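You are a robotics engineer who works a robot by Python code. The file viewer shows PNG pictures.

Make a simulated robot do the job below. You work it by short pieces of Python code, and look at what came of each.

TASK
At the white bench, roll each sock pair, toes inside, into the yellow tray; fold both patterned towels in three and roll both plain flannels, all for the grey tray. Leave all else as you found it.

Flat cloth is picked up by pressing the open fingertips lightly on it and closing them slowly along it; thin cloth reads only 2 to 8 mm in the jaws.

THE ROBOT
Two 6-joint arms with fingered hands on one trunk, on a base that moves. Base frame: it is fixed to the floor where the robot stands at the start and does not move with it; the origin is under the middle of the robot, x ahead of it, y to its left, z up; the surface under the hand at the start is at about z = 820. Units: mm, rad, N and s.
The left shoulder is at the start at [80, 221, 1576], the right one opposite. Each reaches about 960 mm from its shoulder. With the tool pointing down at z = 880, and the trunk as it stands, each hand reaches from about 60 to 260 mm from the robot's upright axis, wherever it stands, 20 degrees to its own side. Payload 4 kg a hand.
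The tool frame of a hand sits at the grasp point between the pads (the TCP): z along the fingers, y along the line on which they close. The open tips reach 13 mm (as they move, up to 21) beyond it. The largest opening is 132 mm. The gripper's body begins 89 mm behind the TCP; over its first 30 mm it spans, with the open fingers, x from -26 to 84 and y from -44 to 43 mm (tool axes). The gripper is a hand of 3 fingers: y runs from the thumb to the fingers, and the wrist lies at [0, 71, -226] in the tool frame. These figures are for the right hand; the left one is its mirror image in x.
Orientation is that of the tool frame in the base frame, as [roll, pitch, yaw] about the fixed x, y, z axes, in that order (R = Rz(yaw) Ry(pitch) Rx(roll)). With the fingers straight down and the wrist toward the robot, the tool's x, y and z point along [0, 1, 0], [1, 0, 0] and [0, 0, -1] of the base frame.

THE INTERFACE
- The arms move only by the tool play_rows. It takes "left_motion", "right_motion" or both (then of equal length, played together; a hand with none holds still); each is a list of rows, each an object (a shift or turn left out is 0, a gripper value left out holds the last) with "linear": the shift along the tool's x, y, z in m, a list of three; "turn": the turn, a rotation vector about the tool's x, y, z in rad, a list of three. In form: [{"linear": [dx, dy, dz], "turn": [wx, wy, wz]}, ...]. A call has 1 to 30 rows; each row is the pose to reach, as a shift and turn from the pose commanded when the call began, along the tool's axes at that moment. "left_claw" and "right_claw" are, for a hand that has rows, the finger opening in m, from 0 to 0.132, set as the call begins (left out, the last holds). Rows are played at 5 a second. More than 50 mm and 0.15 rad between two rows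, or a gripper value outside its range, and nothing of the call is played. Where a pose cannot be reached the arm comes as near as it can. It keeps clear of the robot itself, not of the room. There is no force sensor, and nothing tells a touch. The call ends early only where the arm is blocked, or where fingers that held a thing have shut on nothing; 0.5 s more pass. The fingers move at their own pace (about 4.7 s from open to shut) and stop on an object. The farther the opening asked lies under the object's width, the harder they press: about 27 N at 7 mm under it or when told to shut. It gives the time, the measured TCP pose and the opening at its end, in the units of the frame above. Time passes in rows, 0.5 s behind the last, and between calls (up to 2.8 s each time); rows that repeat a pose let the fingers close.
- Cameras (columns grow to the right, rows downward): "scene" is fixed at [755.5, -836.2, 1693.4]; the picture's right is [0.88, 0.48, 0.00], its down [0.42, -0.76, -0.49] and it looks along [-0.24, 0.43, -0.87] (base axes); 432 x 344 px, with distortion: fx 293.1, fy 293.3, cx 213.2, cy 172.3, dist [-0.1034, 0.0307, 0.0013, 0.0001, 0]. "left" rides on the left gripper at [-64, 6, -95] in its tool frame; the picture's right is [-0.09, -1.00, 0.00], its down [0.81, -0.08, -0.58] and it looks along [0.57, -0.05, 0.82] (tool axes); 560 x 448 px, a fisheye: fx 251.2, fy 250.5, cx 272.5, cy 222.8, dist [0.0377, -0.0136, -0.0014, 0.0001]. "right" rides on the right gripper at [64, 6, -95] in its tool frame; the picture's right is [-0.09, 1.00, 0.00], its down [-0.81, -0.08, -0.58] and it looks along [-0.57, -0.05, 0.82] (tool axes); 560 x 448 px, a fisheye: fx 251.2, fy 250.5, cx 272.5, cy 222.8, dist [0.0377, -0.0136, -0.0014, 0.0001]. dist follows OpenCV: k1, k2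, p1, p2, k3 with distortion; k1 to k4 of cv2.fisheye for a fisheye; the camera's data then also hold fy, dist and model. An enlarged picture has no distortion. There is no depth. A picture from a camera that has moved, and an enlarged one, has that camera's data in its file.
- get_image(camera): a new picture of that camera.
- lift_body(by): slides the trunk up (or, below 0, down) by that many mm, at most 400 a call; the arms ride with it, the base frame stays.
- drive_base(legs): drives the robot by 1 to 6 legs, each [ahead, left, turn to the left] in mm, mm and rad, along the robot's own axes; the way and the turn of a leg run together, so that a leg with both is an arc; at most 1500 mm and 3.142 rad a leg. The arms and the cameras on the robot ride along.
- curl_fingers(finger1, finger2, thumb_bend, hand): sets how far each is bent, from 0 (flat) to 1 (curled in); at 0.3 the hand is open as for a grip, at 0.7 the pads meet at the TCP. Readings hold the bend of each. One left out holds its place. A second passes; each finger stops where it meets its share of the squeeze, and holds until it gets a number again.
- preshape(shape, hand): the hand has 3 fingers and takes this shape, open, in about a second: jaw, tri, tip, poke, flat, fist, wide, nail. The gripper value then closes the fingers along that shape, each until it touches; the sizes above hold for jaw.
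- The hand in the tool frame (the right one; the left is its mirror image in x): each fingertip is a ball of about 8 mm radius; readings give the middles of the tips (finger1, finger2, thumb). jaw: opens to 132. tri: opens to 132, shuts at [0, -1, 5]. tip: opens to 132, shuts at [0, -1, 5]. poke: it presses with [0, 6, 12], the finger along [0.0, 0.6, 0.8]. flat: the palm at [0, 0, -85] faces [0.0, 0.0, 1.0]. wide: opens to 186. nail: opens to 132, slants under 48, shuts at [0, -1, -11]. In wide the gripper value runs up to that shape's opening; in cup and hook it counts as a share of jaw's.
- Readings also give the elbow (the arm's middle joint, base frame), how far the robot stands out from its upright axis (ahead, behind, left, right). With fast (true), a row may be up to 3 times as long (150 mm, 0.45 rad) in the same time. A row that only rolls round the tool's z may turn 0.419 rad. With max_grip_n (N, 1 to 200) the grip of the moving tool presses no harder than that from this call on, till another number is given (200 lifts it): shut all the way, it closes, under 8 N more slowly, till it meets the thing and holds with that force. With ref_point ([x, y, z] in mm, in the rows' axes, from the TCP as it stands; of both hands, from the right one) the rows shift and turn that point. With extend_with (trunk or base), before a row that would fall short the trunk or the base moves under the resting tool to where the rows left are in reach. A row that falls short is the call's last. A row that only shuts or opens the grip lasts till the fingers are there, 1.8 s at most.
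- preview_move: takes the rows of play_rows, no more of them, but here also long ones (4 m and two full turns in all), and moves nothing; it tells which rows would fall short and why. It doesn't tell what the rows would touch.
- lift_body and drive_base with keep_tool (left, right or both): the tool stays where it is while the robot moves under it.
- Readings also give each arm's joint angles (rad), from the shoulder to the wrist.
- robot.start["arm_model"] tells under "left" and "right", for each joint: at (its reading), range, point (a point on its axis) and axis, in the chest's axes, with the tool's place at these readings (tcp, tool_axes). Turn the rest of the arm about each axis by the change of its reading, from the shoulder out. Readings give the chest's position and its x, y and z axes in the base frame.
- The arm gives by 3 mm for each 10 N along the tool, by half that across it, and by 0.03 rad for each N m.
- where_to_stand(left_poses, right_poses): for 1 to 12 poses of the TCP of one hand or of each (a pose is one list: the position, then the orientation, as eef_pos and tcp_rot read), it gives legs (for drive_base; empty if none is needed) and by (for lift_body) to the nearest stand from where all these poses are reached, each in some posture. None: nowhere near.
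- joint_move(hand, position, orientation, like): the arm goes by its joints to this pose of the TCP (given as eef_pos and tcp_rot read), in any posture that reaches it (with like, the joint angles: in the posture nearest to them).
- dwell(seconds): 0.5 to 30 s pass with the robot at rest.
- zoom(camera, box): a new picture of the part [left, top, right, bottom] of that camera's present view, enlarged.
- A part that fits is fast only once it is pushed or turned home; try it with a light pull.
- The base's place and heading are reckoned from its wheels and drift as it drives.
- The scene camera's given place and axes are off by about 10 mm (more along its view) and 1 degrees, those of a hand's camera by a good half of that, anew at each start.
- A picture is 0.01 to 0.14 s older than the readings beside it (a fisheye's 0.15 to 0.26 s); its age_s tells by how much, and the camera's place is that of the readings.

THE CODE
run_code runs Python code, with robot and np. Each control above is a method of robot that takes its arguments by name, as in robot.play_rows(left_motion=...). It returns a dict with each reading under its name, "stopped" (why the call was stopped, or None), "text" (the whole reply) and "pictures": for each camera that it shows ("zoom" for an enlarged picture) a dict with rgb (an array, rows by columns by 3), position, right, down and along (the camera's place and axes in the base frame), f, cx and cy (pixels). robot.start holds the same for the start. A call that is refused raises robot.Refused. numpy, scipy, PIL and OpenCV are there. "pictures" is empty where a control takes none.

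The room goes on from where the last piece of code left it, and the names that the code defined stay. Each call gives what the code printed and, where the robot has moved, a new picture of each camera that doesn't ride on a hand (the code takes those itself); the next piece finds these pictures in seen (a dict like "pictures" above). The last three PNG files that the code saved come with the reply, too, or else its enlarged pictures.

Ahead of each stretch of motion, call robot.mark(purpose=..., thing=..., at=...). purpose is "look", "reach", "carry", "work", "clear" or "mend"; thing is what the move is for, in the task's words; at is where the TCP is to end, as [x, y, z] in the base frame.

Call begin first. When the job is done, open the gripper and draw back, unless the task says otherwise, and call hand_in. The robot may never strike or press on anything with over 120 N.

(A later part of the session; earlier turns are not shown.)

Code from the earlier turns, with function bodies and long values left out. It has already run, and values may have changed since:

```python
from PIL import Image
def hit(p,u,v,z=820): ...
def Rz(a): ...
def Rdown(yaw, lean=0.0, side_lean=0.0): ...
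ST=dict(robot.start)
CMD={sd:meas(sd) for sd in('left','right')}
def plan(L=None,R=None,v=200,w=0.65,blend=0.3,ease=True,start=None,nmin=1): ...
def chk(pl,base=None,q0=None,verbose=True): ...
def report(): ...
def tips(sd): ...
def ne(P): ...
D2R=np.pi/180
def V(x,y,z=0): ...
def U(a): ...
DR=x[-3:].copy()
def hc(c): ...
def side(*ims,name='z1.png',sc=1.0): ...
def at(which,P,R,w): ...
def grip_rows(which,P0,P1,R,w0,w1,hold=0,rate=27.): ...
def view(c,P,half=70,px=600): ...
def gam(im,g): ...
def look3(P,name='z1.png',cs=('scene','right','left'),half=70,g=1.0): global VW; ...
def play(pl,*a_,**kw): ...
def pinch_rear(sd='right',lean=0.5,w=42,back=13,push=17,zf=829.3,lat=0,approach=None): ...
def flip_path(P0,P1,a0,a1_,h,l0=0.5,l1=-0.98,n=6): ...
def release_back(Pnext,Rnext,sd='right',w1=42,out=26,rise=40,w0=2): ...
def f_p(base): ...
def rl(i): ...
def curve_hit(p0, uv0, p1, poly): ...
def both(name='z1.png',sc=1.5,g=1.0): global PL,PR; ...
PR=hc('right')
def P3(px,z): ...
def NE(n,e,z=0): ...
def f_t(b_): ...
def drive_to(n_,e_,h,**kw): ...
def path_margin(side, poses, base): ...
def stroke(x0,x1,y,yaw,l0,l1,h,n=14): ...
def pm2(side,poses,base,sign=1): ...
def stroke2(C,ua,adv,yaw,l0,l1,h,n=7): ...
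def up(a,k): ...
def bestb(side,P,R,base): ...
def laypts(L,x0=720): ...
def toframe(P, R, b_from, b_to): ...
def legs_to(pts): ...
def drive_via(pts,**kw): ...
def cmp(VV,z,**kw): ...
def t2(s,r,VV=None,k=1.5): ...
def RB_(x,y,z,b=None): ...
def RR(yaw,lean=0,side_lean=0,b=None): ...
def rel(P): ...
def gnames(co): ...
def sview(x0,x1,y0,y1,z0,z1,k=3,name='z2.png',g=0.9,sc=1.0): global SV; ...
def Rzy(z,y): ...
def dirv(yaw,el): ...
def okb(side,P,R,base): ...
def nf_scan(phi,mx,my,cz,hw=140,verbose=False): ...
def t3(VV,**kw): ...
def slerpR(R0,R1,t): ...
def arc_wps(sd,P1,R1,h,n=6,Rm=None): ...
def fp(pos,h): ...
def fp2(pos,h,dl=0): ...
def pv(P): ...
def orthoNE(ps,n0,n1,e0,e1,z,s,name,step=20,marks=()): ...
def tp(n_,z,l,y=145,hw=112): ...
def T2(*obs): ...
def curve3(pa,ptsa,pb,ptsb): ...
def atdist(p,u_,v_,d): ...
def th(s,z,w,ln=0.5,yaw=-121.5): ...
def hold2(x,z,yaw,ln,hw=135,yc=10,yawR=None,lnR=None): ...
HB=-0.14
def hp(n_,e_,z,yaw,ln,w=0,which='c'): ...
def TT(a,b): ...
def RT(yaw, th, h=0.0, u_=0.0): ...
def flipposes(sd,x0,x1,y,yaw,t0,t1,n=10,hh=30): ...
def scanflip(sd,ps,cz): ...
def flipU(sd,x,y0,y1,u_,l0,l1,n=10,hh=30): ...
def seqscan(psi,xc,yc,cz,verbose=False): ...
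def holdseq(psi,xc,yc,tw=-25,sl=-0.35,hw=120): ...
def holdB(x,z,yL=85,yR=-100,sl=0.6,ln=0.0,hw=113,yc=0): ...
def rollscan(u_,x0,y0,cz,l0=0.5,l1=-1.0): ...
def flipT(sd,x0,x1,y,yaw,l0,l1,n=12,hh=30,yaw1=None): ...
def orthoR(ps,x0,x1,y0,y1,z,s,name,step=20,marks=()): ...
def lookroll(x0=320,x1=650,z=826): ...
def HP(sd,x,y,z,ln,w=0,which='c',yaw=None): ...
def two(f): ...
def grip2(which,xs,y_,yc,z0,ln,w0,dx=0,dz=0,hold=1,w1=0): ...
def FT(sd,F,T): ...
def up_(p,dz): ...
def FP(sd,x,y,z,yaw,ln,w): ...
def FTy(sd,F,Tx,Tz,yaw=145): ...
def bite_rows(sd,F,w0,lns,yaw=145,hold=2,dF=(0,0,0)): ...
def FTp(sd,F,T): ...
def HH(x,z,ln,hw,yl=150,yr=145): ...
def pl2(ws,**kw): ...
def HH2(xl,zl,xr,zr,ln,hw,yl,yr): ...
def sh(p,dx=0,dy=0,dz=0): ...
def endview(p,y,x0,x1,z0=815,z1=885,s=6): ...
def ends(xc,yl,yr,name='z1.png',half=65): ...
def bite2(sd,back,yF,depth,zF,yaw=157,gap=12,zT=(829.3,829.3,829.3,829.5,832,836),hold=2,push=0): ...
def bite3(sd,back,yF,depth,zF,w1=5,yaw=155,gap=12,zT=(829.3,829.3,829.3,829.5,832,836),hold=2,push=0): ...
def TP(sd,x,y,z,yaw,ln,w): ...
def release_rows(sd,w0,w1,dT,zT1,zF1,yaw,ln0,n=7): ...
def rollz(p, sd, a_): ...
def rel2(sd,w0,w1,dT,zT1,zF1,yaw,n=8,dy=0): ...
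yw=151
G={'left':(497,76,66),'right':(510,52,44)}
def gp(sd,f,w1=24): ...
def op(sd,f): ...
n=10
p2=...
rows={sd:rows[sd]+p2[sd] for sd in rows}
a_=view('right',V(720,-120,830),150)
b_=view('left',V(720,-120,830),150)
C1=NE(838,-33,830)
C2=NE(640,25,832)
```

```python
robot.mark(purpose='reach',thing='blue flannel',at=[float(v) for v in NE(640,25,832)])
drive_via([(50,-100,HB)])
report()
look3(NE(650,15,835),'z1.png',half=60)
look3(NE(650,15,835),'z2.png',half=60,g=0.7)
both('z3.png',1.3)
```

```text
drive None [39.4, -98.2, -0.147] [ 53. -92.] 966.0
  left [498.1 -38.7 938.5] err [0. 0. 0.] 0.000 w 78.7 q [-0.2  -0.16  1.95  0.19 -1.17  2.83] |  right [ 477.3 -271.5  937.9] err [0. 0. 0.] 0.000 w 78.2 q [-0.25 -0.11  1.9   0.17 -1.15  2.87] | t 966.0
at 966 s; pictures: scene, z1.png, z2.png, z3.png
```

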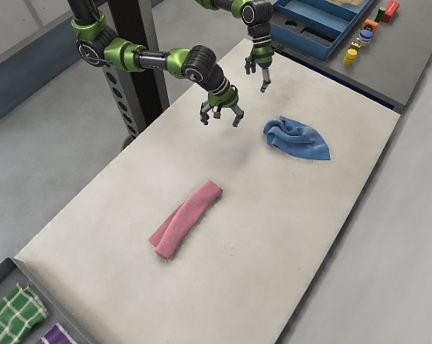

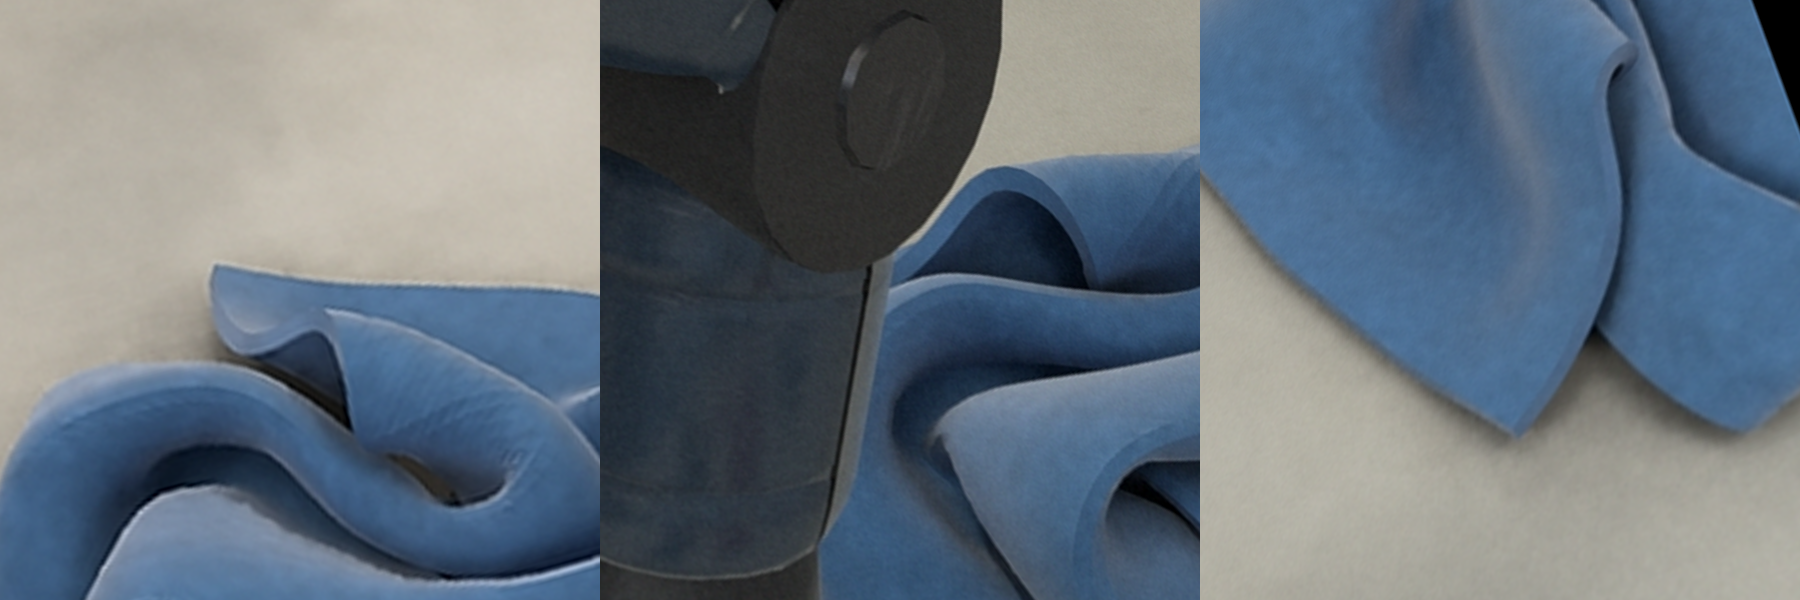

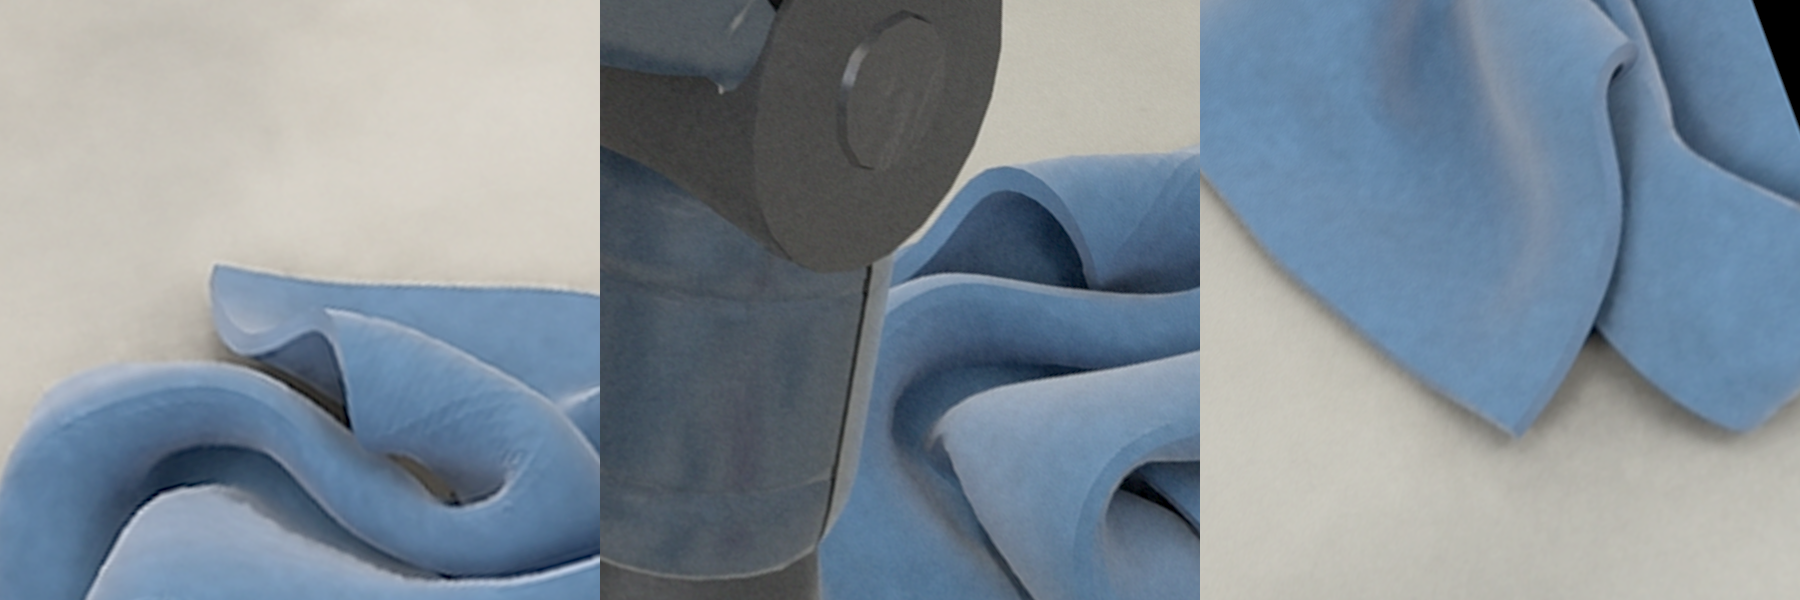

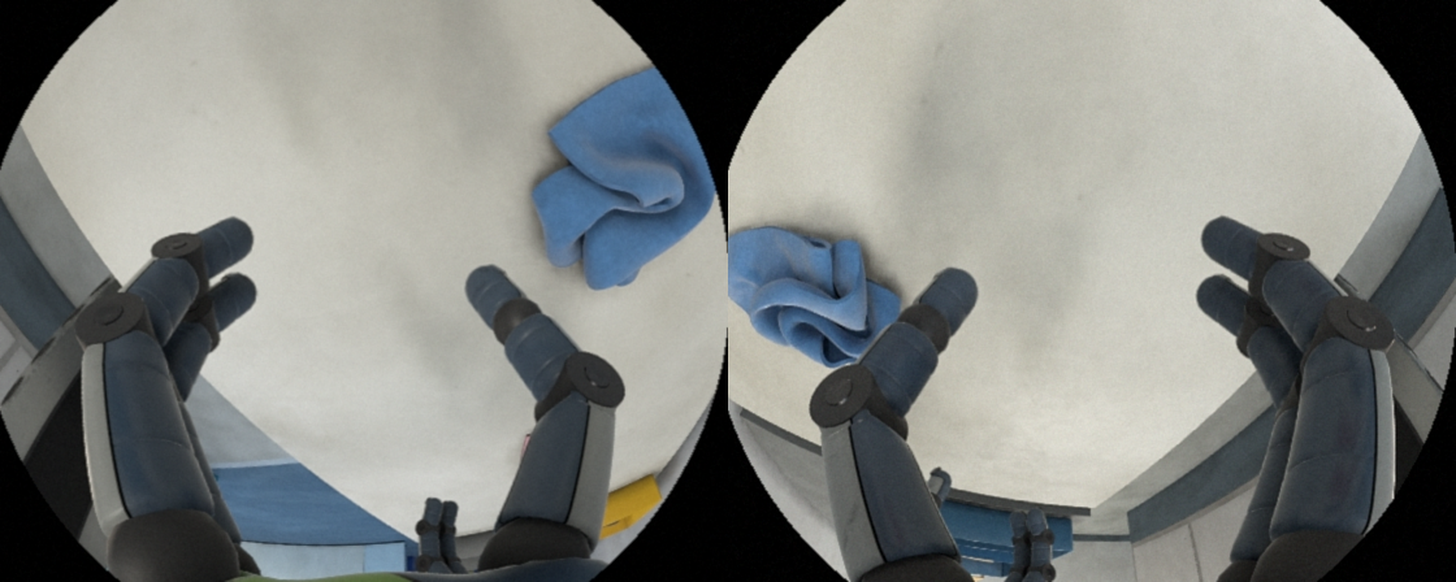

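```python
X=cmp(VW,822,scene=(216,264),left=(1519,437)); print(ne(X))
X=cmp(VW,850,scene=(330,310),right=(1005,168),left=(1630,45)); print(ne(X))
PLv=view('left',NE(680,10,830),130); PRv=view('right',NE(700,-20,830),150)
sview(560,900,-240,-10,820,860,k=6,name='z1.png',g=0.8,sc=1.0)
orthoNE([SV,PLv,PRv],580,900,-130,90,823,2.7,'z2.png')
```

```text
scene [625.6 -57.5 822. ]
   left [624.5 -63.8 822. ]
   all [624.7 -61.9 825.7] [1.8 1.8]
[627.  26.]
   scene [654.2 -90.4 850. ]
   right [678.4 -63.3 850. ]
   left [ 673.6 -133.5  850. ]
   hands [ 648.7 -108.3  880.7] [1. 1.]
   all [ 653.  -109.7  877. ] [5.4 5.4 1.9]
[662. -18.]
(554, 707, 3)
at 966 s; pictures: z1.png, z2.png
```

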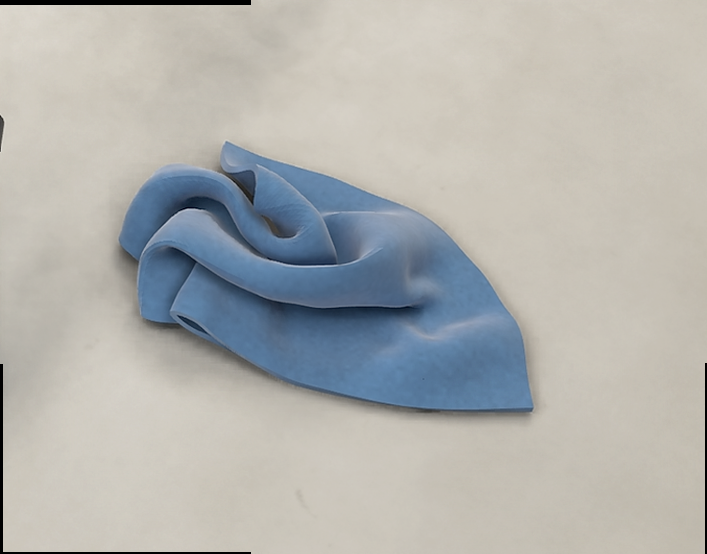

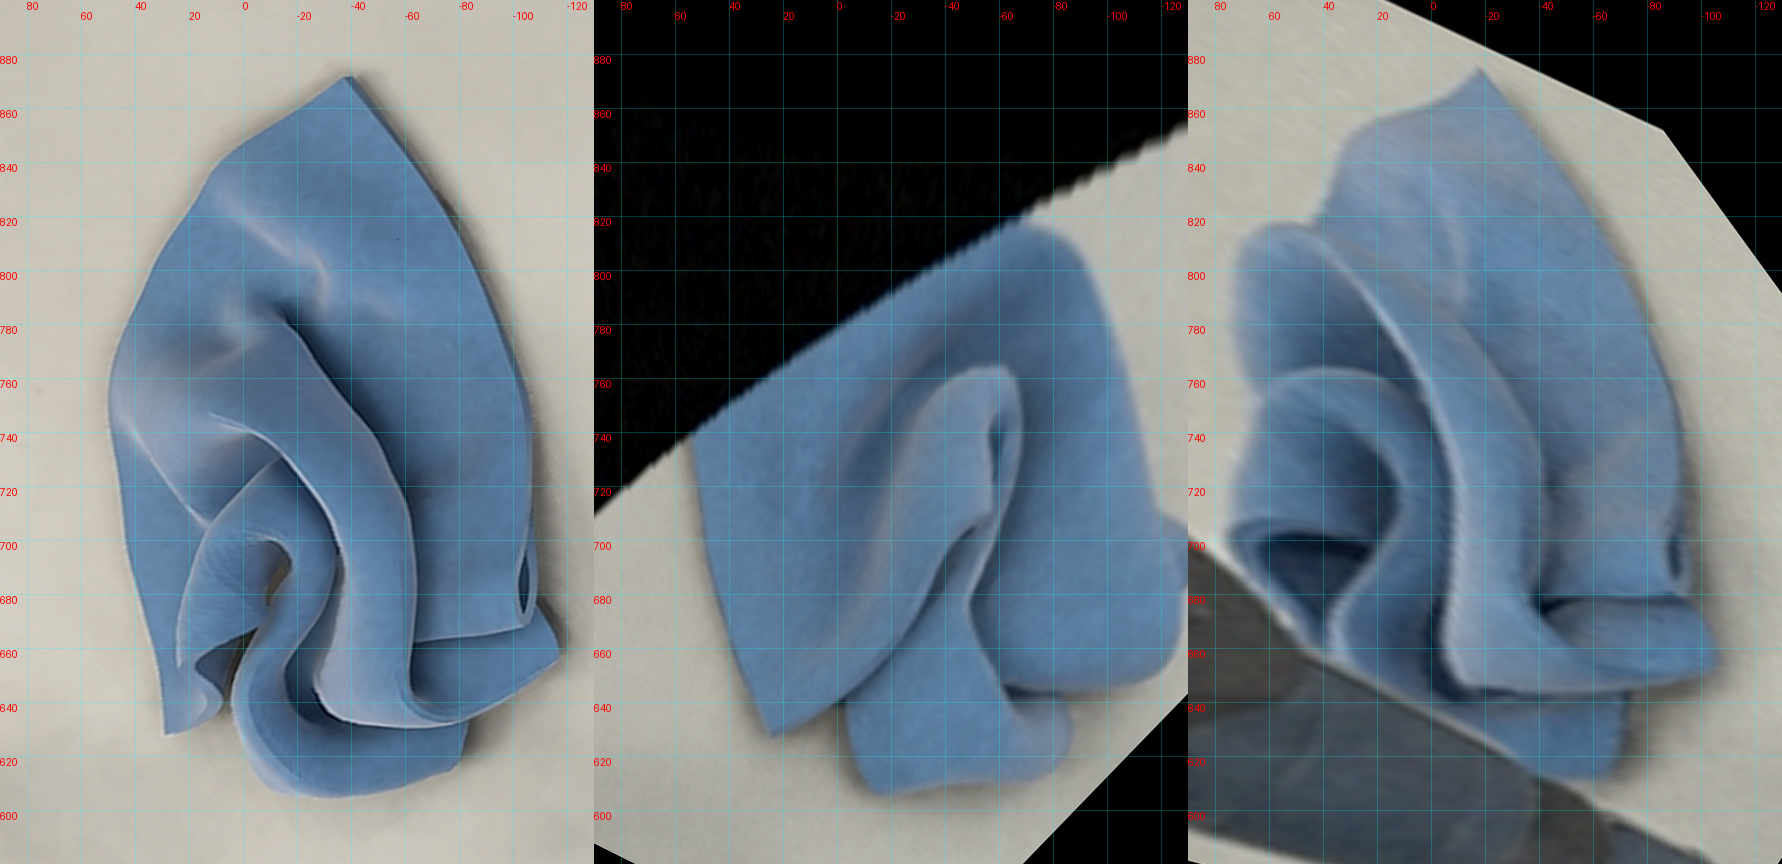

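```python
robot.mark(purpose='reach',thing='blue flannel',at=[float(v) for v in NE(657,19,834)])
wc=26
g0=hp(648,37,829.8,115,0,wc,'f')
pl=plan(L=[hp(600,45,925,128,0,wc,'f'),hp(645,42,885,117,0,wc,'f'),up_(g0,28)],v=150,w=.65); chk(pl)
play(pl,lc=wc)
print([ (ne(t),t[2].round(1)) for t in tips('left')])
PL=hc('left'); PRv=view('right',NE(660,10,840),80); sview(560,760,-140,-10,820,900,k=6,name='z1.png',g=0.8,sc=1.0)
side(PL,PRv,SV,name='z1.png',sc=1.0)
orthoNE([PL],580,740,-40,90,823,5,'z2.png',marks=[NE(666,0),NE(659,42),NE(637,32)])
```

```text
left rows 10 min margin 0.20 at 0 [-0.21 -0.13  1.92  0.21 -1.17  2.81] end [-0.09  0.35  1.1   0.65 -1.14  1.92] max dq 0.15 elbow zmin 1130
  left [653.1 -74.4 862.8] err [ 0.1 -0.8  0. ] 0.002 w 25.7 q [-0.08  0.34  1.12  0.65 -1.15  1.92] |  right [ 477.4 -272.5  937.8] err [ 0.1 -1.  -0.1] 0.002 w 78.2 q [-0.25 -0.12  1.9   0.17 -1.15  2.87] | t 968.4
[(array([659.,  41.]), np.float64(857.4)), (array([638.,  31.]), np.float64(858.0)), (array([666.,  -2.]), np.float64(858.9))]
(360, 447, 3)
at 968 s; pictures: scene, z2.png
```

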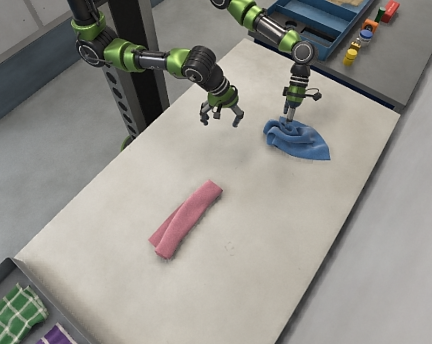

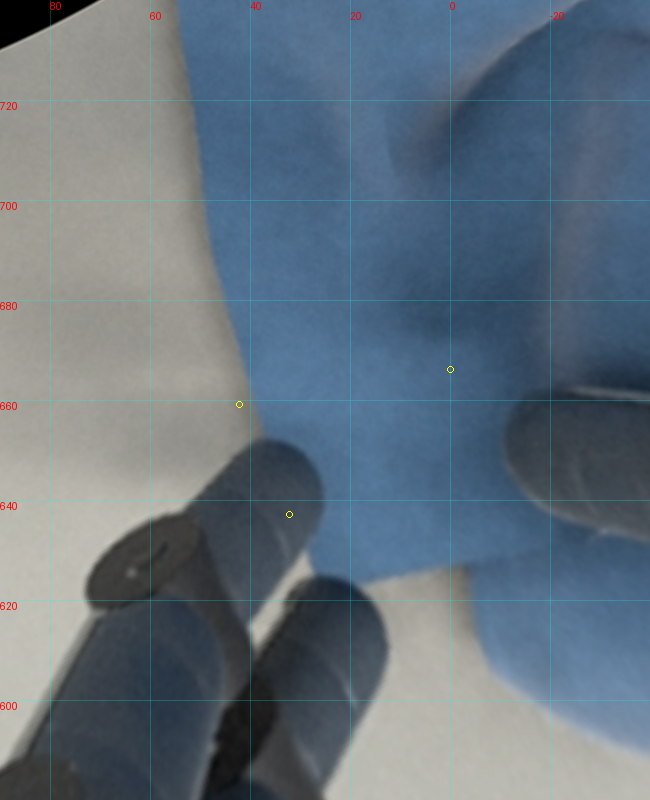

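```python
g0=hp(648,38,829.6,115,0,wc,'f')
play(plan(L=[g0],v=60),quiet=True)
Rg=g0[1]
rows=grip_rows('f',NE(648,38,829.6),NE(649,36,829.8),Rg,wc,0,hold=2)
play({'left':rows},lc=0)
PL=hc('left'); PRv=view('right',NE(655,25,840),60); side(PL,PRv,name='z1.png',sc=1.3)
```

```text
left [652.2 -64.  837.2] err [ 2.1 -1.7  2.4] 0.004 w 0.0 q [-0.06  0.35  1.03  0.69 -1.09  1.84] |  right [ 477.7 -272.8  937.6] err [ 0.4 -1.3 -0.3] 0.003 w 78.2 q [-0.25 -0.11  1.9   0.17 -1.15  2.87] | t 971.7
at 972 s; pictures: scene, z1.png
```

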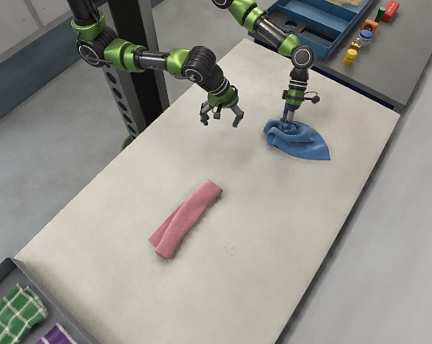

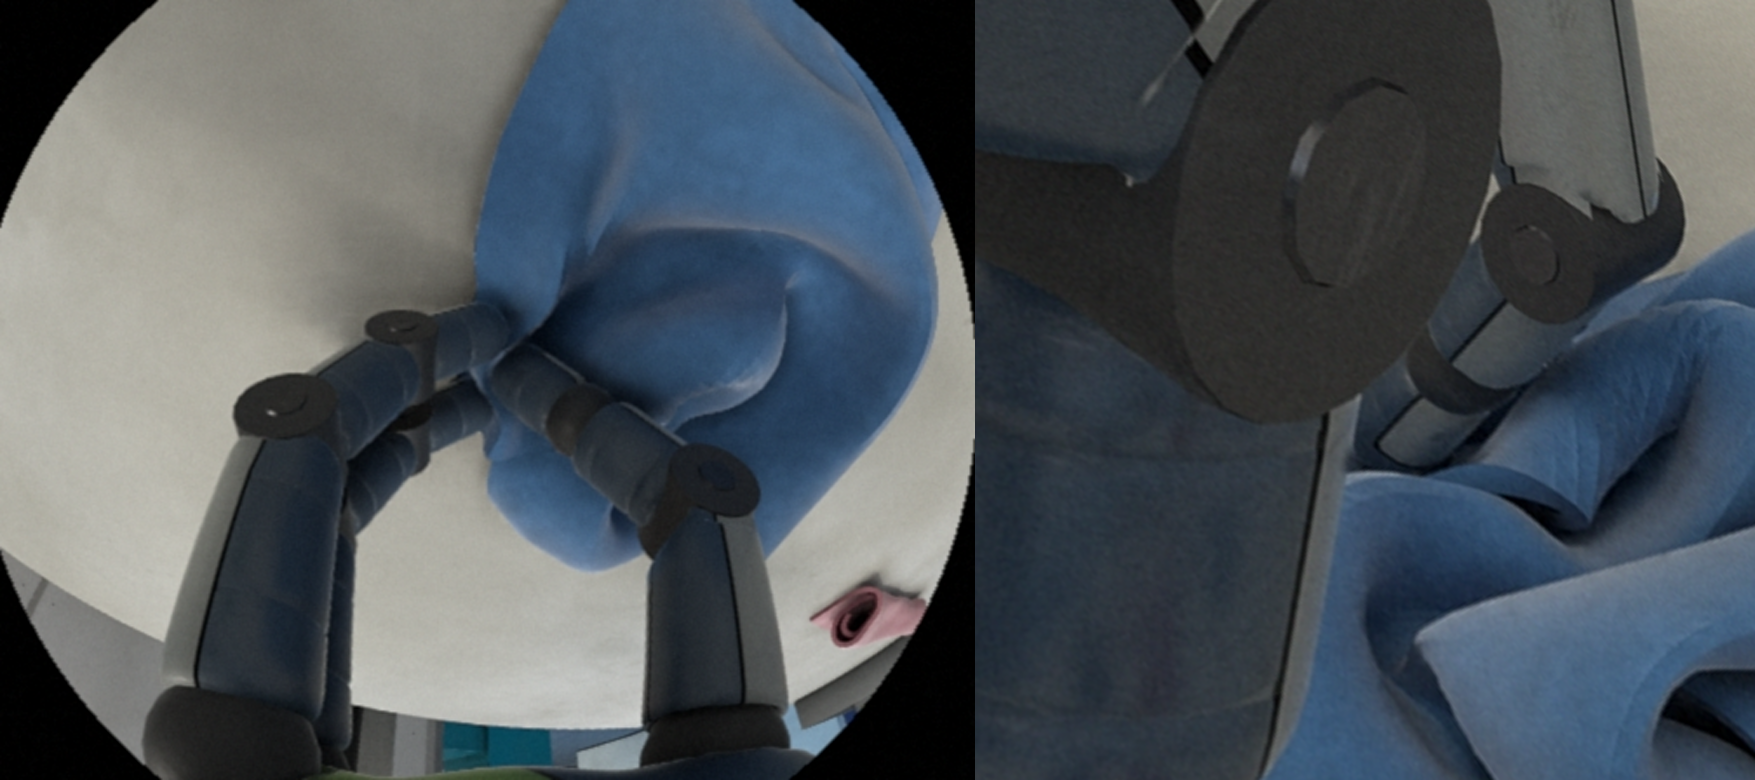

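```python
z=robot.zoom(camera='left',box=[445,315,545,395])['pictures']['zoom']['rgb']
z2=robot.zoom(camera='left',box=[235,160,335,260])['pictures']['zoom']['rgb']
side(gam(z,0.8),gam(z2,0.7),name='z1.png',sc=1.4)
```

```text
at 972 s; pictures: z1.png
```

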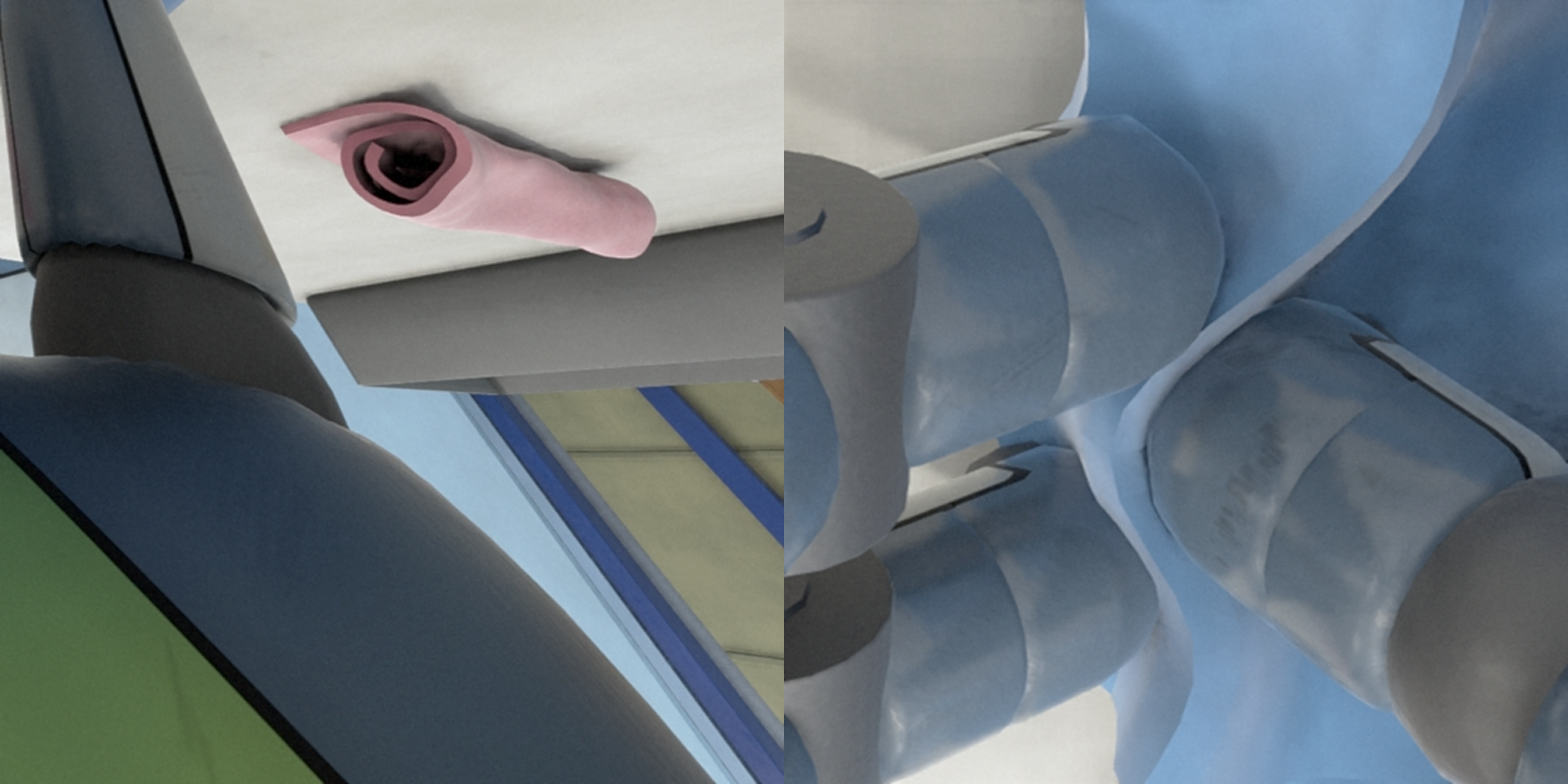

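```python
robot.mark(purpose='work',thing='blue flannel',at=[float(v) for v in NE(480,15,880)])
L=[hp(648,30,860,115,0),hp(590,28,882,112,0),hp(480,15,880,105,0)]
R=[hp(520,-205,940,-135,0,34),hp(580,-180,935,-100,0,34),hp(665,-110,925,-58,0,34)]
pl=plan(L=L,R=R,v=140,w=.7); chk(pl); play(pl,rc=34)
sview(440,800,-260,0,820,900,k=5,name='z1.png',g=0.8,sc=1.3)
both('z3.png',1.2); orthoNE([SV,PR],460,800,-150,100,823,2.5,'z2.png')
```

```text
left rows 15 min margin 0.65 at 14 [-0.13 -0.13  1.75  0.65 -1.36  1.92] end [-0.13 -0.13  1.75  0.65 -1.36  1.92] max dq 0.07 elbow zmin 1130
right rows 15 min margin 0.17 at 0 [-0.24 -0.11  1.9   0.19 -1.16  2.83] end [-0.25  0.65  0.81  0.66 -1.69  1.26] max dq 0.15 elbow zmin 1130
  left [477.8 -52.6 884.6] err [ 0.4 -0.6 -0.4] 0.002 w 0.0 q [-0.13 -0.14  1.76  0.65 -1.36  1.92] |  right [ 643.2 -201.9  929.4] err [-0.  -0.4 -0.6] 0.002 w 34.6 q [-0.26  0.63  0.84  0.66 -1.69  1.27] | t 975.2
(519, 636, 3)
at 975 s; pictures: scene, z1.png, z3.png, z2.png
```

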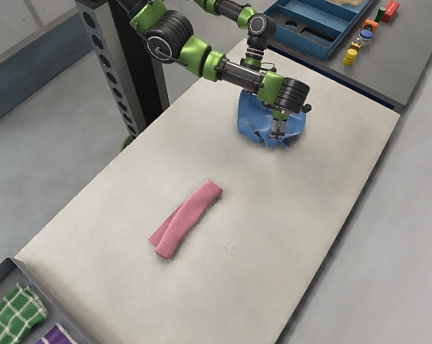

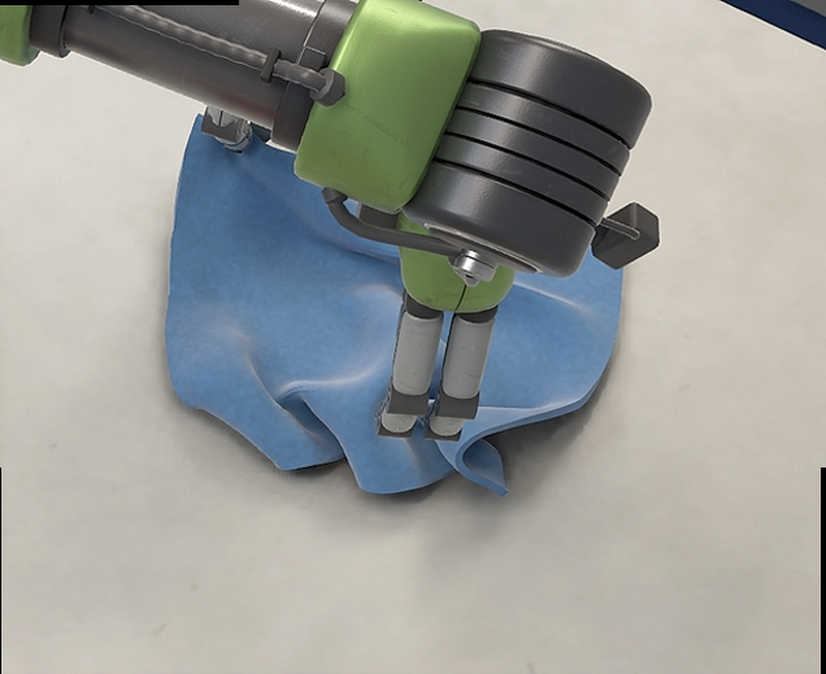

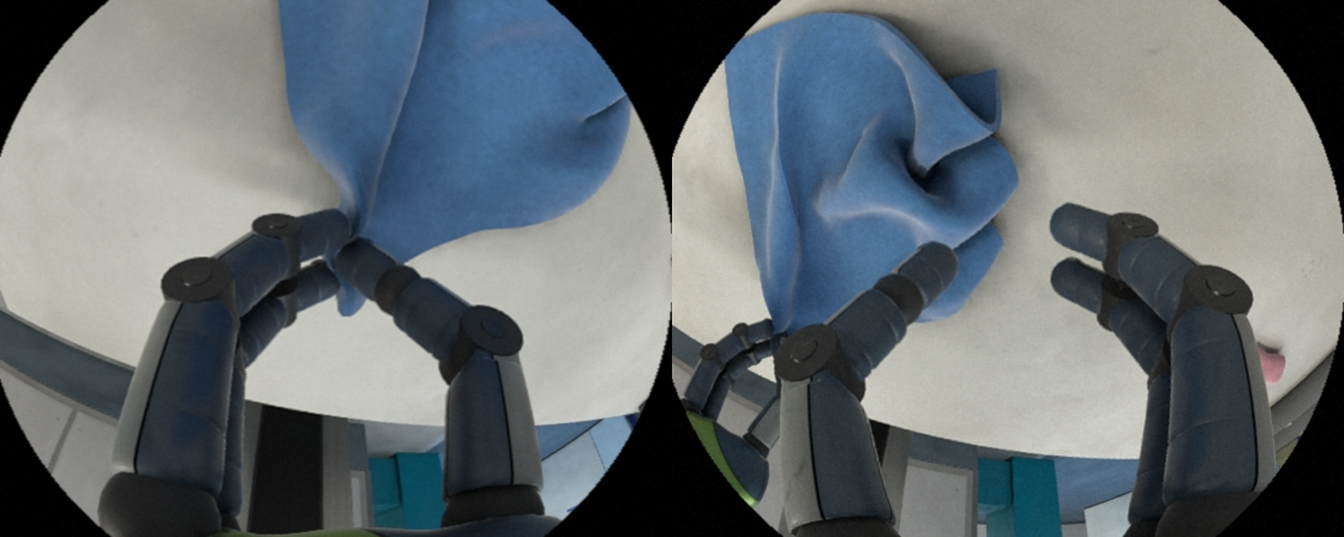

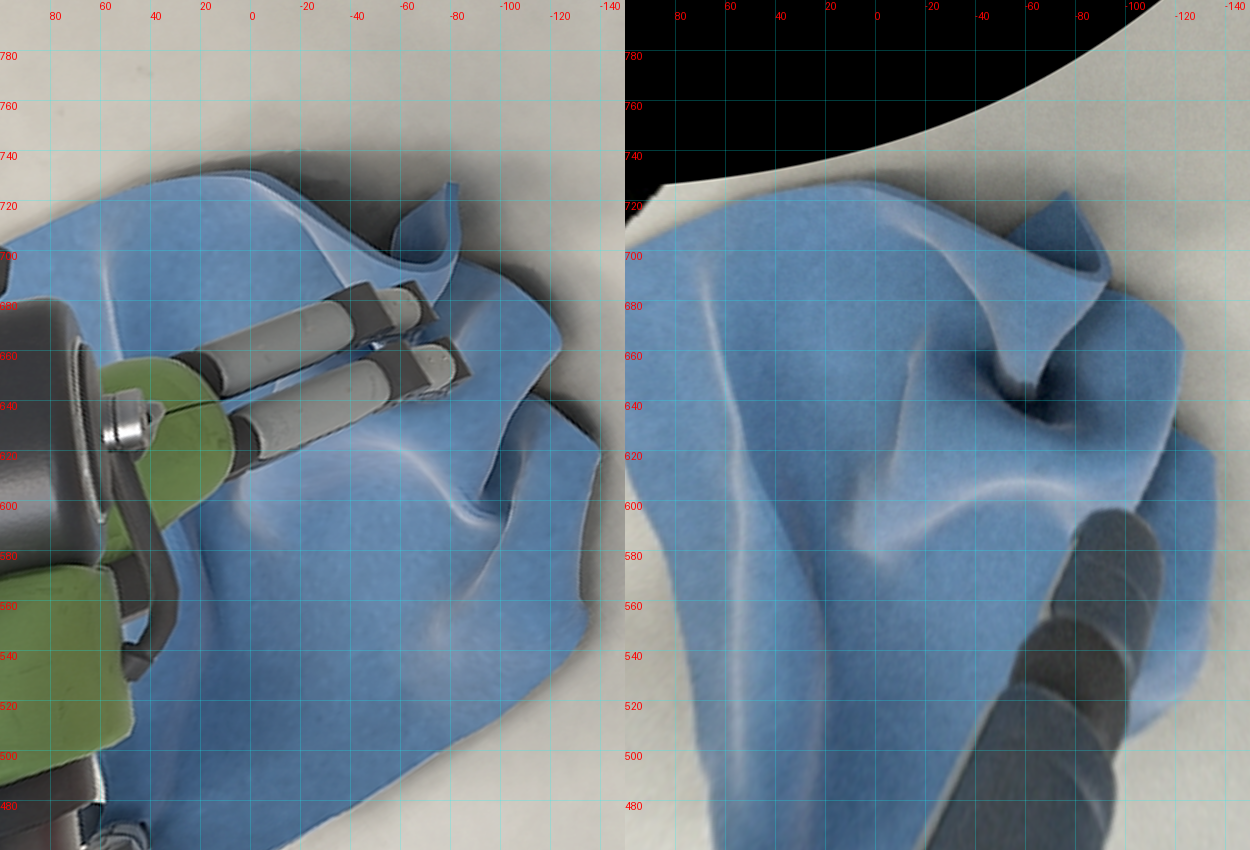

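```python
sview(420,800,-260,80,820,900,k=5,name='z1.png',g=0.8,sc=1.5)
orthoNE([SV,PL,PR],430,780,-160,170,823,1.8,'z2.png')
a_=view('right',NE(690,110,825),70); b_=view('left',NE(690,110,825),90); c_=view('right',NE(590,-130,825),70); side(a_,b_,c_,name='z3.png')
```

```text
(588, 692, 3)
at 975 s; pictures: z1.png, z2.png, z3.png
```

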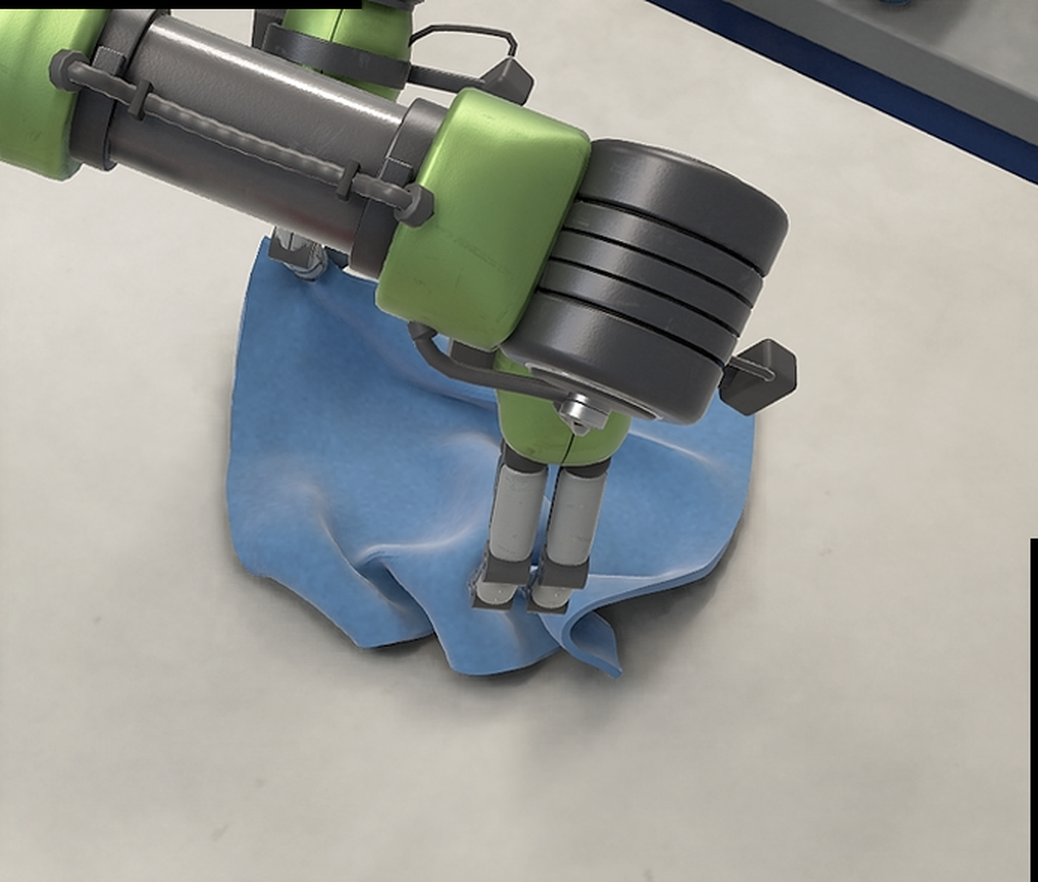

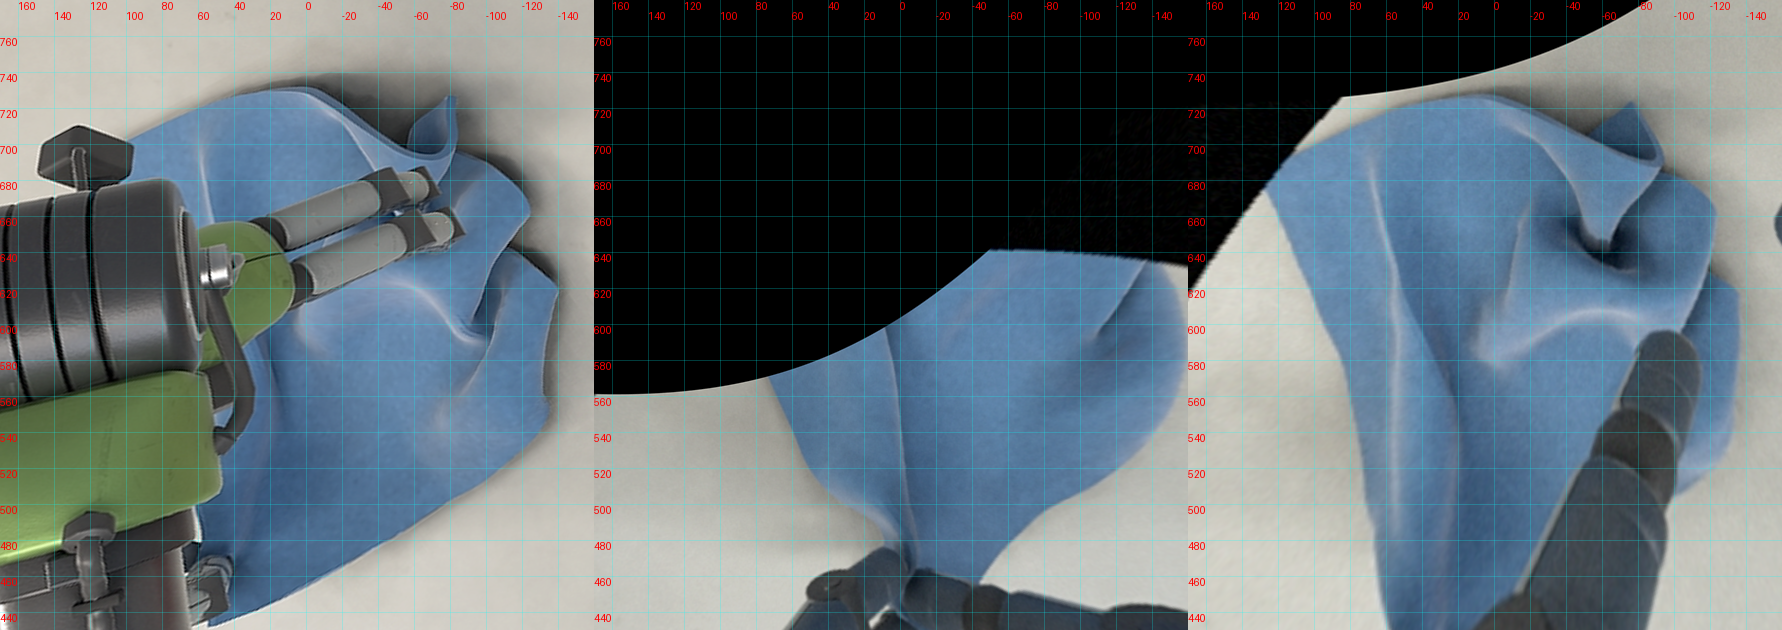

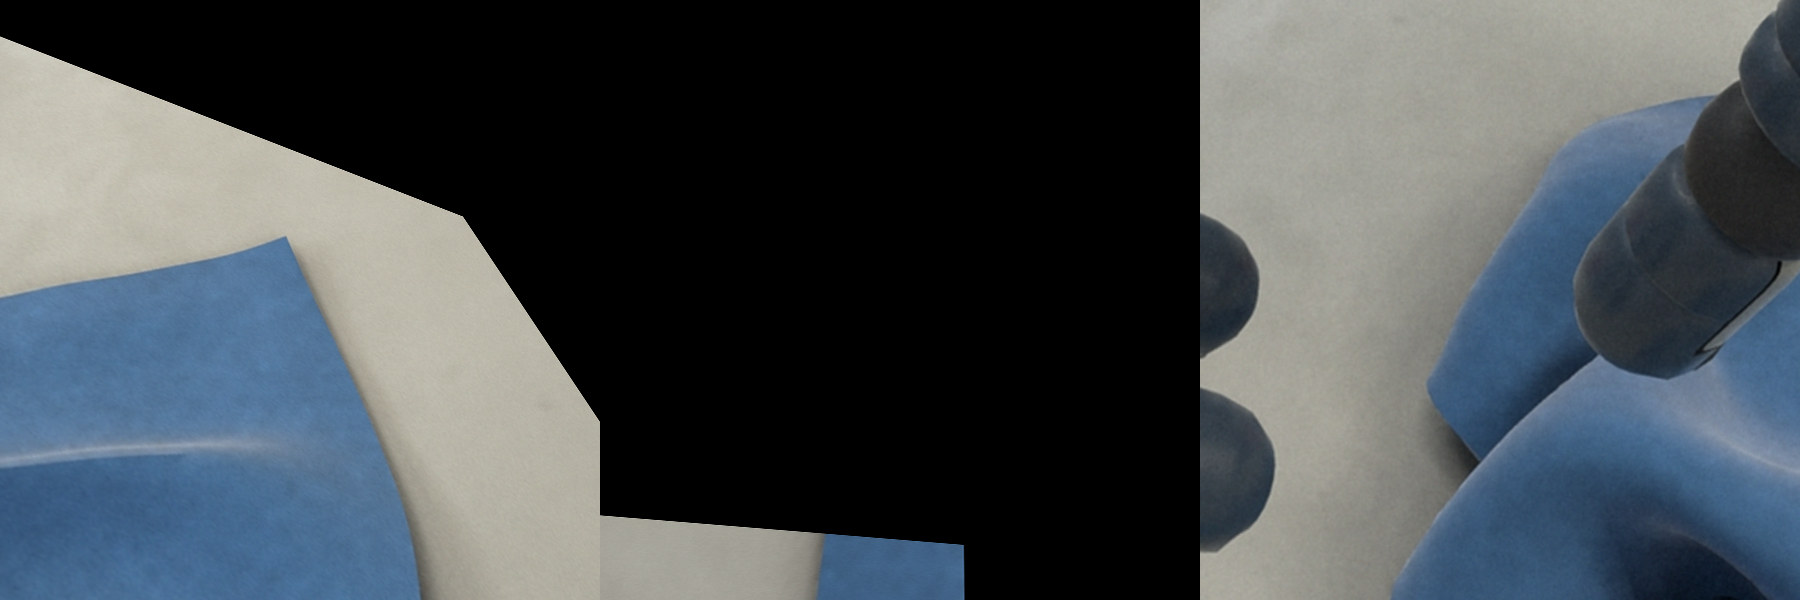

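```python
C1=hit(a_,287,237,823); e1_=hit(a_,0,297,823); e2_=hit(a_,385,450,823); print(ne(C1),ne(e1_),ne(e2_))
d1=(e1_-C1)/np.linalg.norm(e1_-C1); d2=(e2_-C1)/np.linalg.norm(e2_-C1); bis=(d1+d2)/np.linalg.norm(d1+d2); print(d1,d2,bis)
Pc=C1+bis*36; Pc[2]=829.6
bx,by,h_=ST['robot x, y, heading']
yawC=np.arctan2(bis[1],bis[0])+np.pi/2; print(np.degrees(yawC-h_))
for dh in (0,0.15,0.25,0.35):
  for fw in (0,40):
   s=''
   for cz in (1507,1440,1380):
    b=(bx+fw*np.cos(h_),by+fw*np.sin(h_),h_+dh,cz)
    s+=' | %d R %.2f L %.2f'%(cz,bestb('right',*at('c',Pc,Rdown(yawC),0),b),bestb('left',*CMD['left'],b))
   print(dh,fw,s)
```

```text
[684. 133.] [620. 103.] [714.  71.]
[-0.95294967 -0.30312856  0.        ] [ 0.30537194 -0.95223315  0.        ] [-0.45844675 -0.88872188  0.        ]
-18.864444910891038
0 0  | 1507 R -1.00 L 0.65 | 1440 R -1.00 L 0.49 | 1380 R -1.00 L 0.35
0 40  | 1507 R -1.00 L 0.67 | 1440 R -1.00 L 0.51 | 1380 R -1.00 L 0.36
0.15 0  | 1507 R -1.00 L 0.66 | 1440 R -1.00 L 0.50 | 1380 R -1.00 L 0.36
0.15 40  | 1507 R -1.00 L 0.67 | 1440 R -1.00 L 0.51 | 1380 R -1.00 L 0.36
0.25 0  | 1507 R -1.00 L 0.66 | 1440 R -1.00 L 0.51 | 1380 R -1.00 L 0.37
0.25 40  | 1507 R -1.00 L 0.66 | 1440 R -1.00 L 0.51 | 1380 R 0.19 L 0.36
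0.35 0  | 1507 R -1.00 L 0.67 | 1440 R -1.00 L 0.51 | 1380 R 0.18 L 0.37
0.35 40  | 1507 R -1.00 L 0.66 | 1440 R 0.17 L 0.51 | 1380 R 0.10 L 0.36
at 975 s; pictures: none, as the robot has not moved
```

```python
look3(NE(705,-75,840),'z1.png',cs=('scene','right'),half=55,g=0.8)
I=Image.open('z1.png'); I.resize((1800,900),Image.LANCZOS).save('z1.png')
```

```text
at 975 s; pictures: z1.png
```

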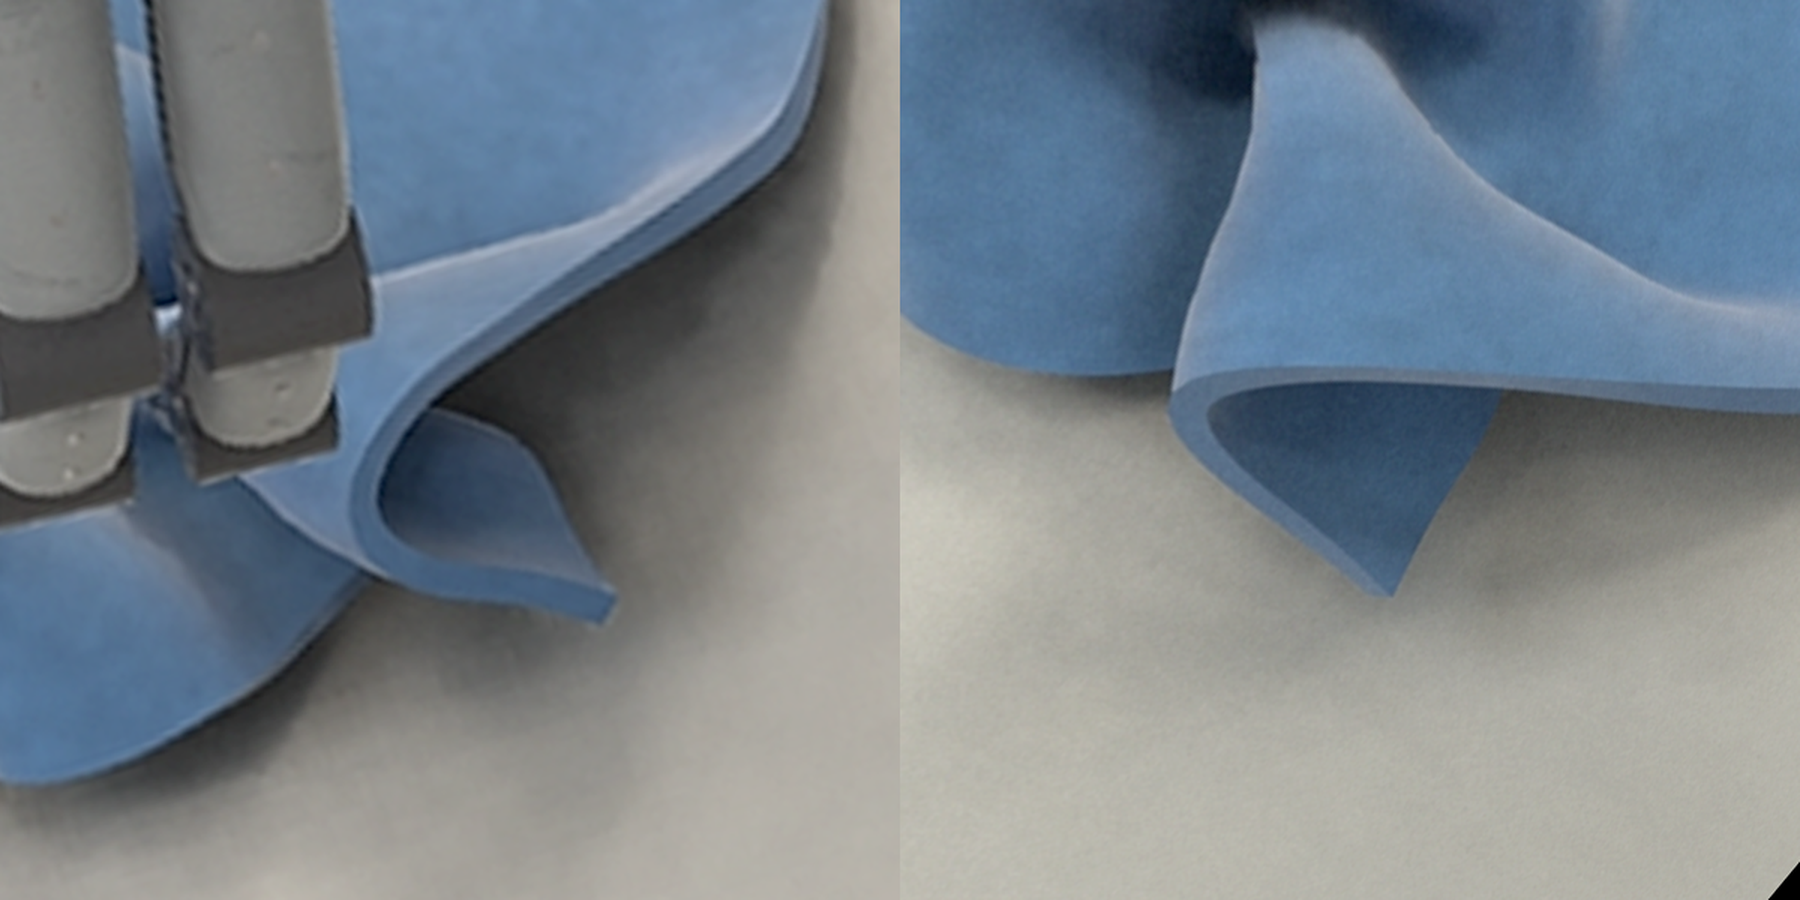

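```python
for s_,r_ in [((612,605),(1390,592)),((365,500),(1190,410)),((525,440),(1480,440))]:
    X,e=t3(VW,scene=(s_[0]/1.5,s_[1]/1.5),right=(r_[0]/1.5,r_[1]/1.5)); print(ne(X),X[2],e)
print(ne(hit(VW['right'],1390/1.5-600,592/1.5,823)),ne(hit(VW['scene'],612/1.5,605/1.5,823)),ne(hit(VW['scene'],525/1.5,440/1.5,823)), ne(VW['right']['position']),VW['right']['position'][2])
```

```text
[725. -76.] 816.3 [1.3 1.3]
[697. -91.] 847.6 [2.2 2.2]
[710. -57.] 821.4 [0.5 0.5]
[724. -77.] [727. -81.] [710. -59.] [718. -80.] 1017.2632213337979
at 975 s; pictures: none, as the robot has not moved
```

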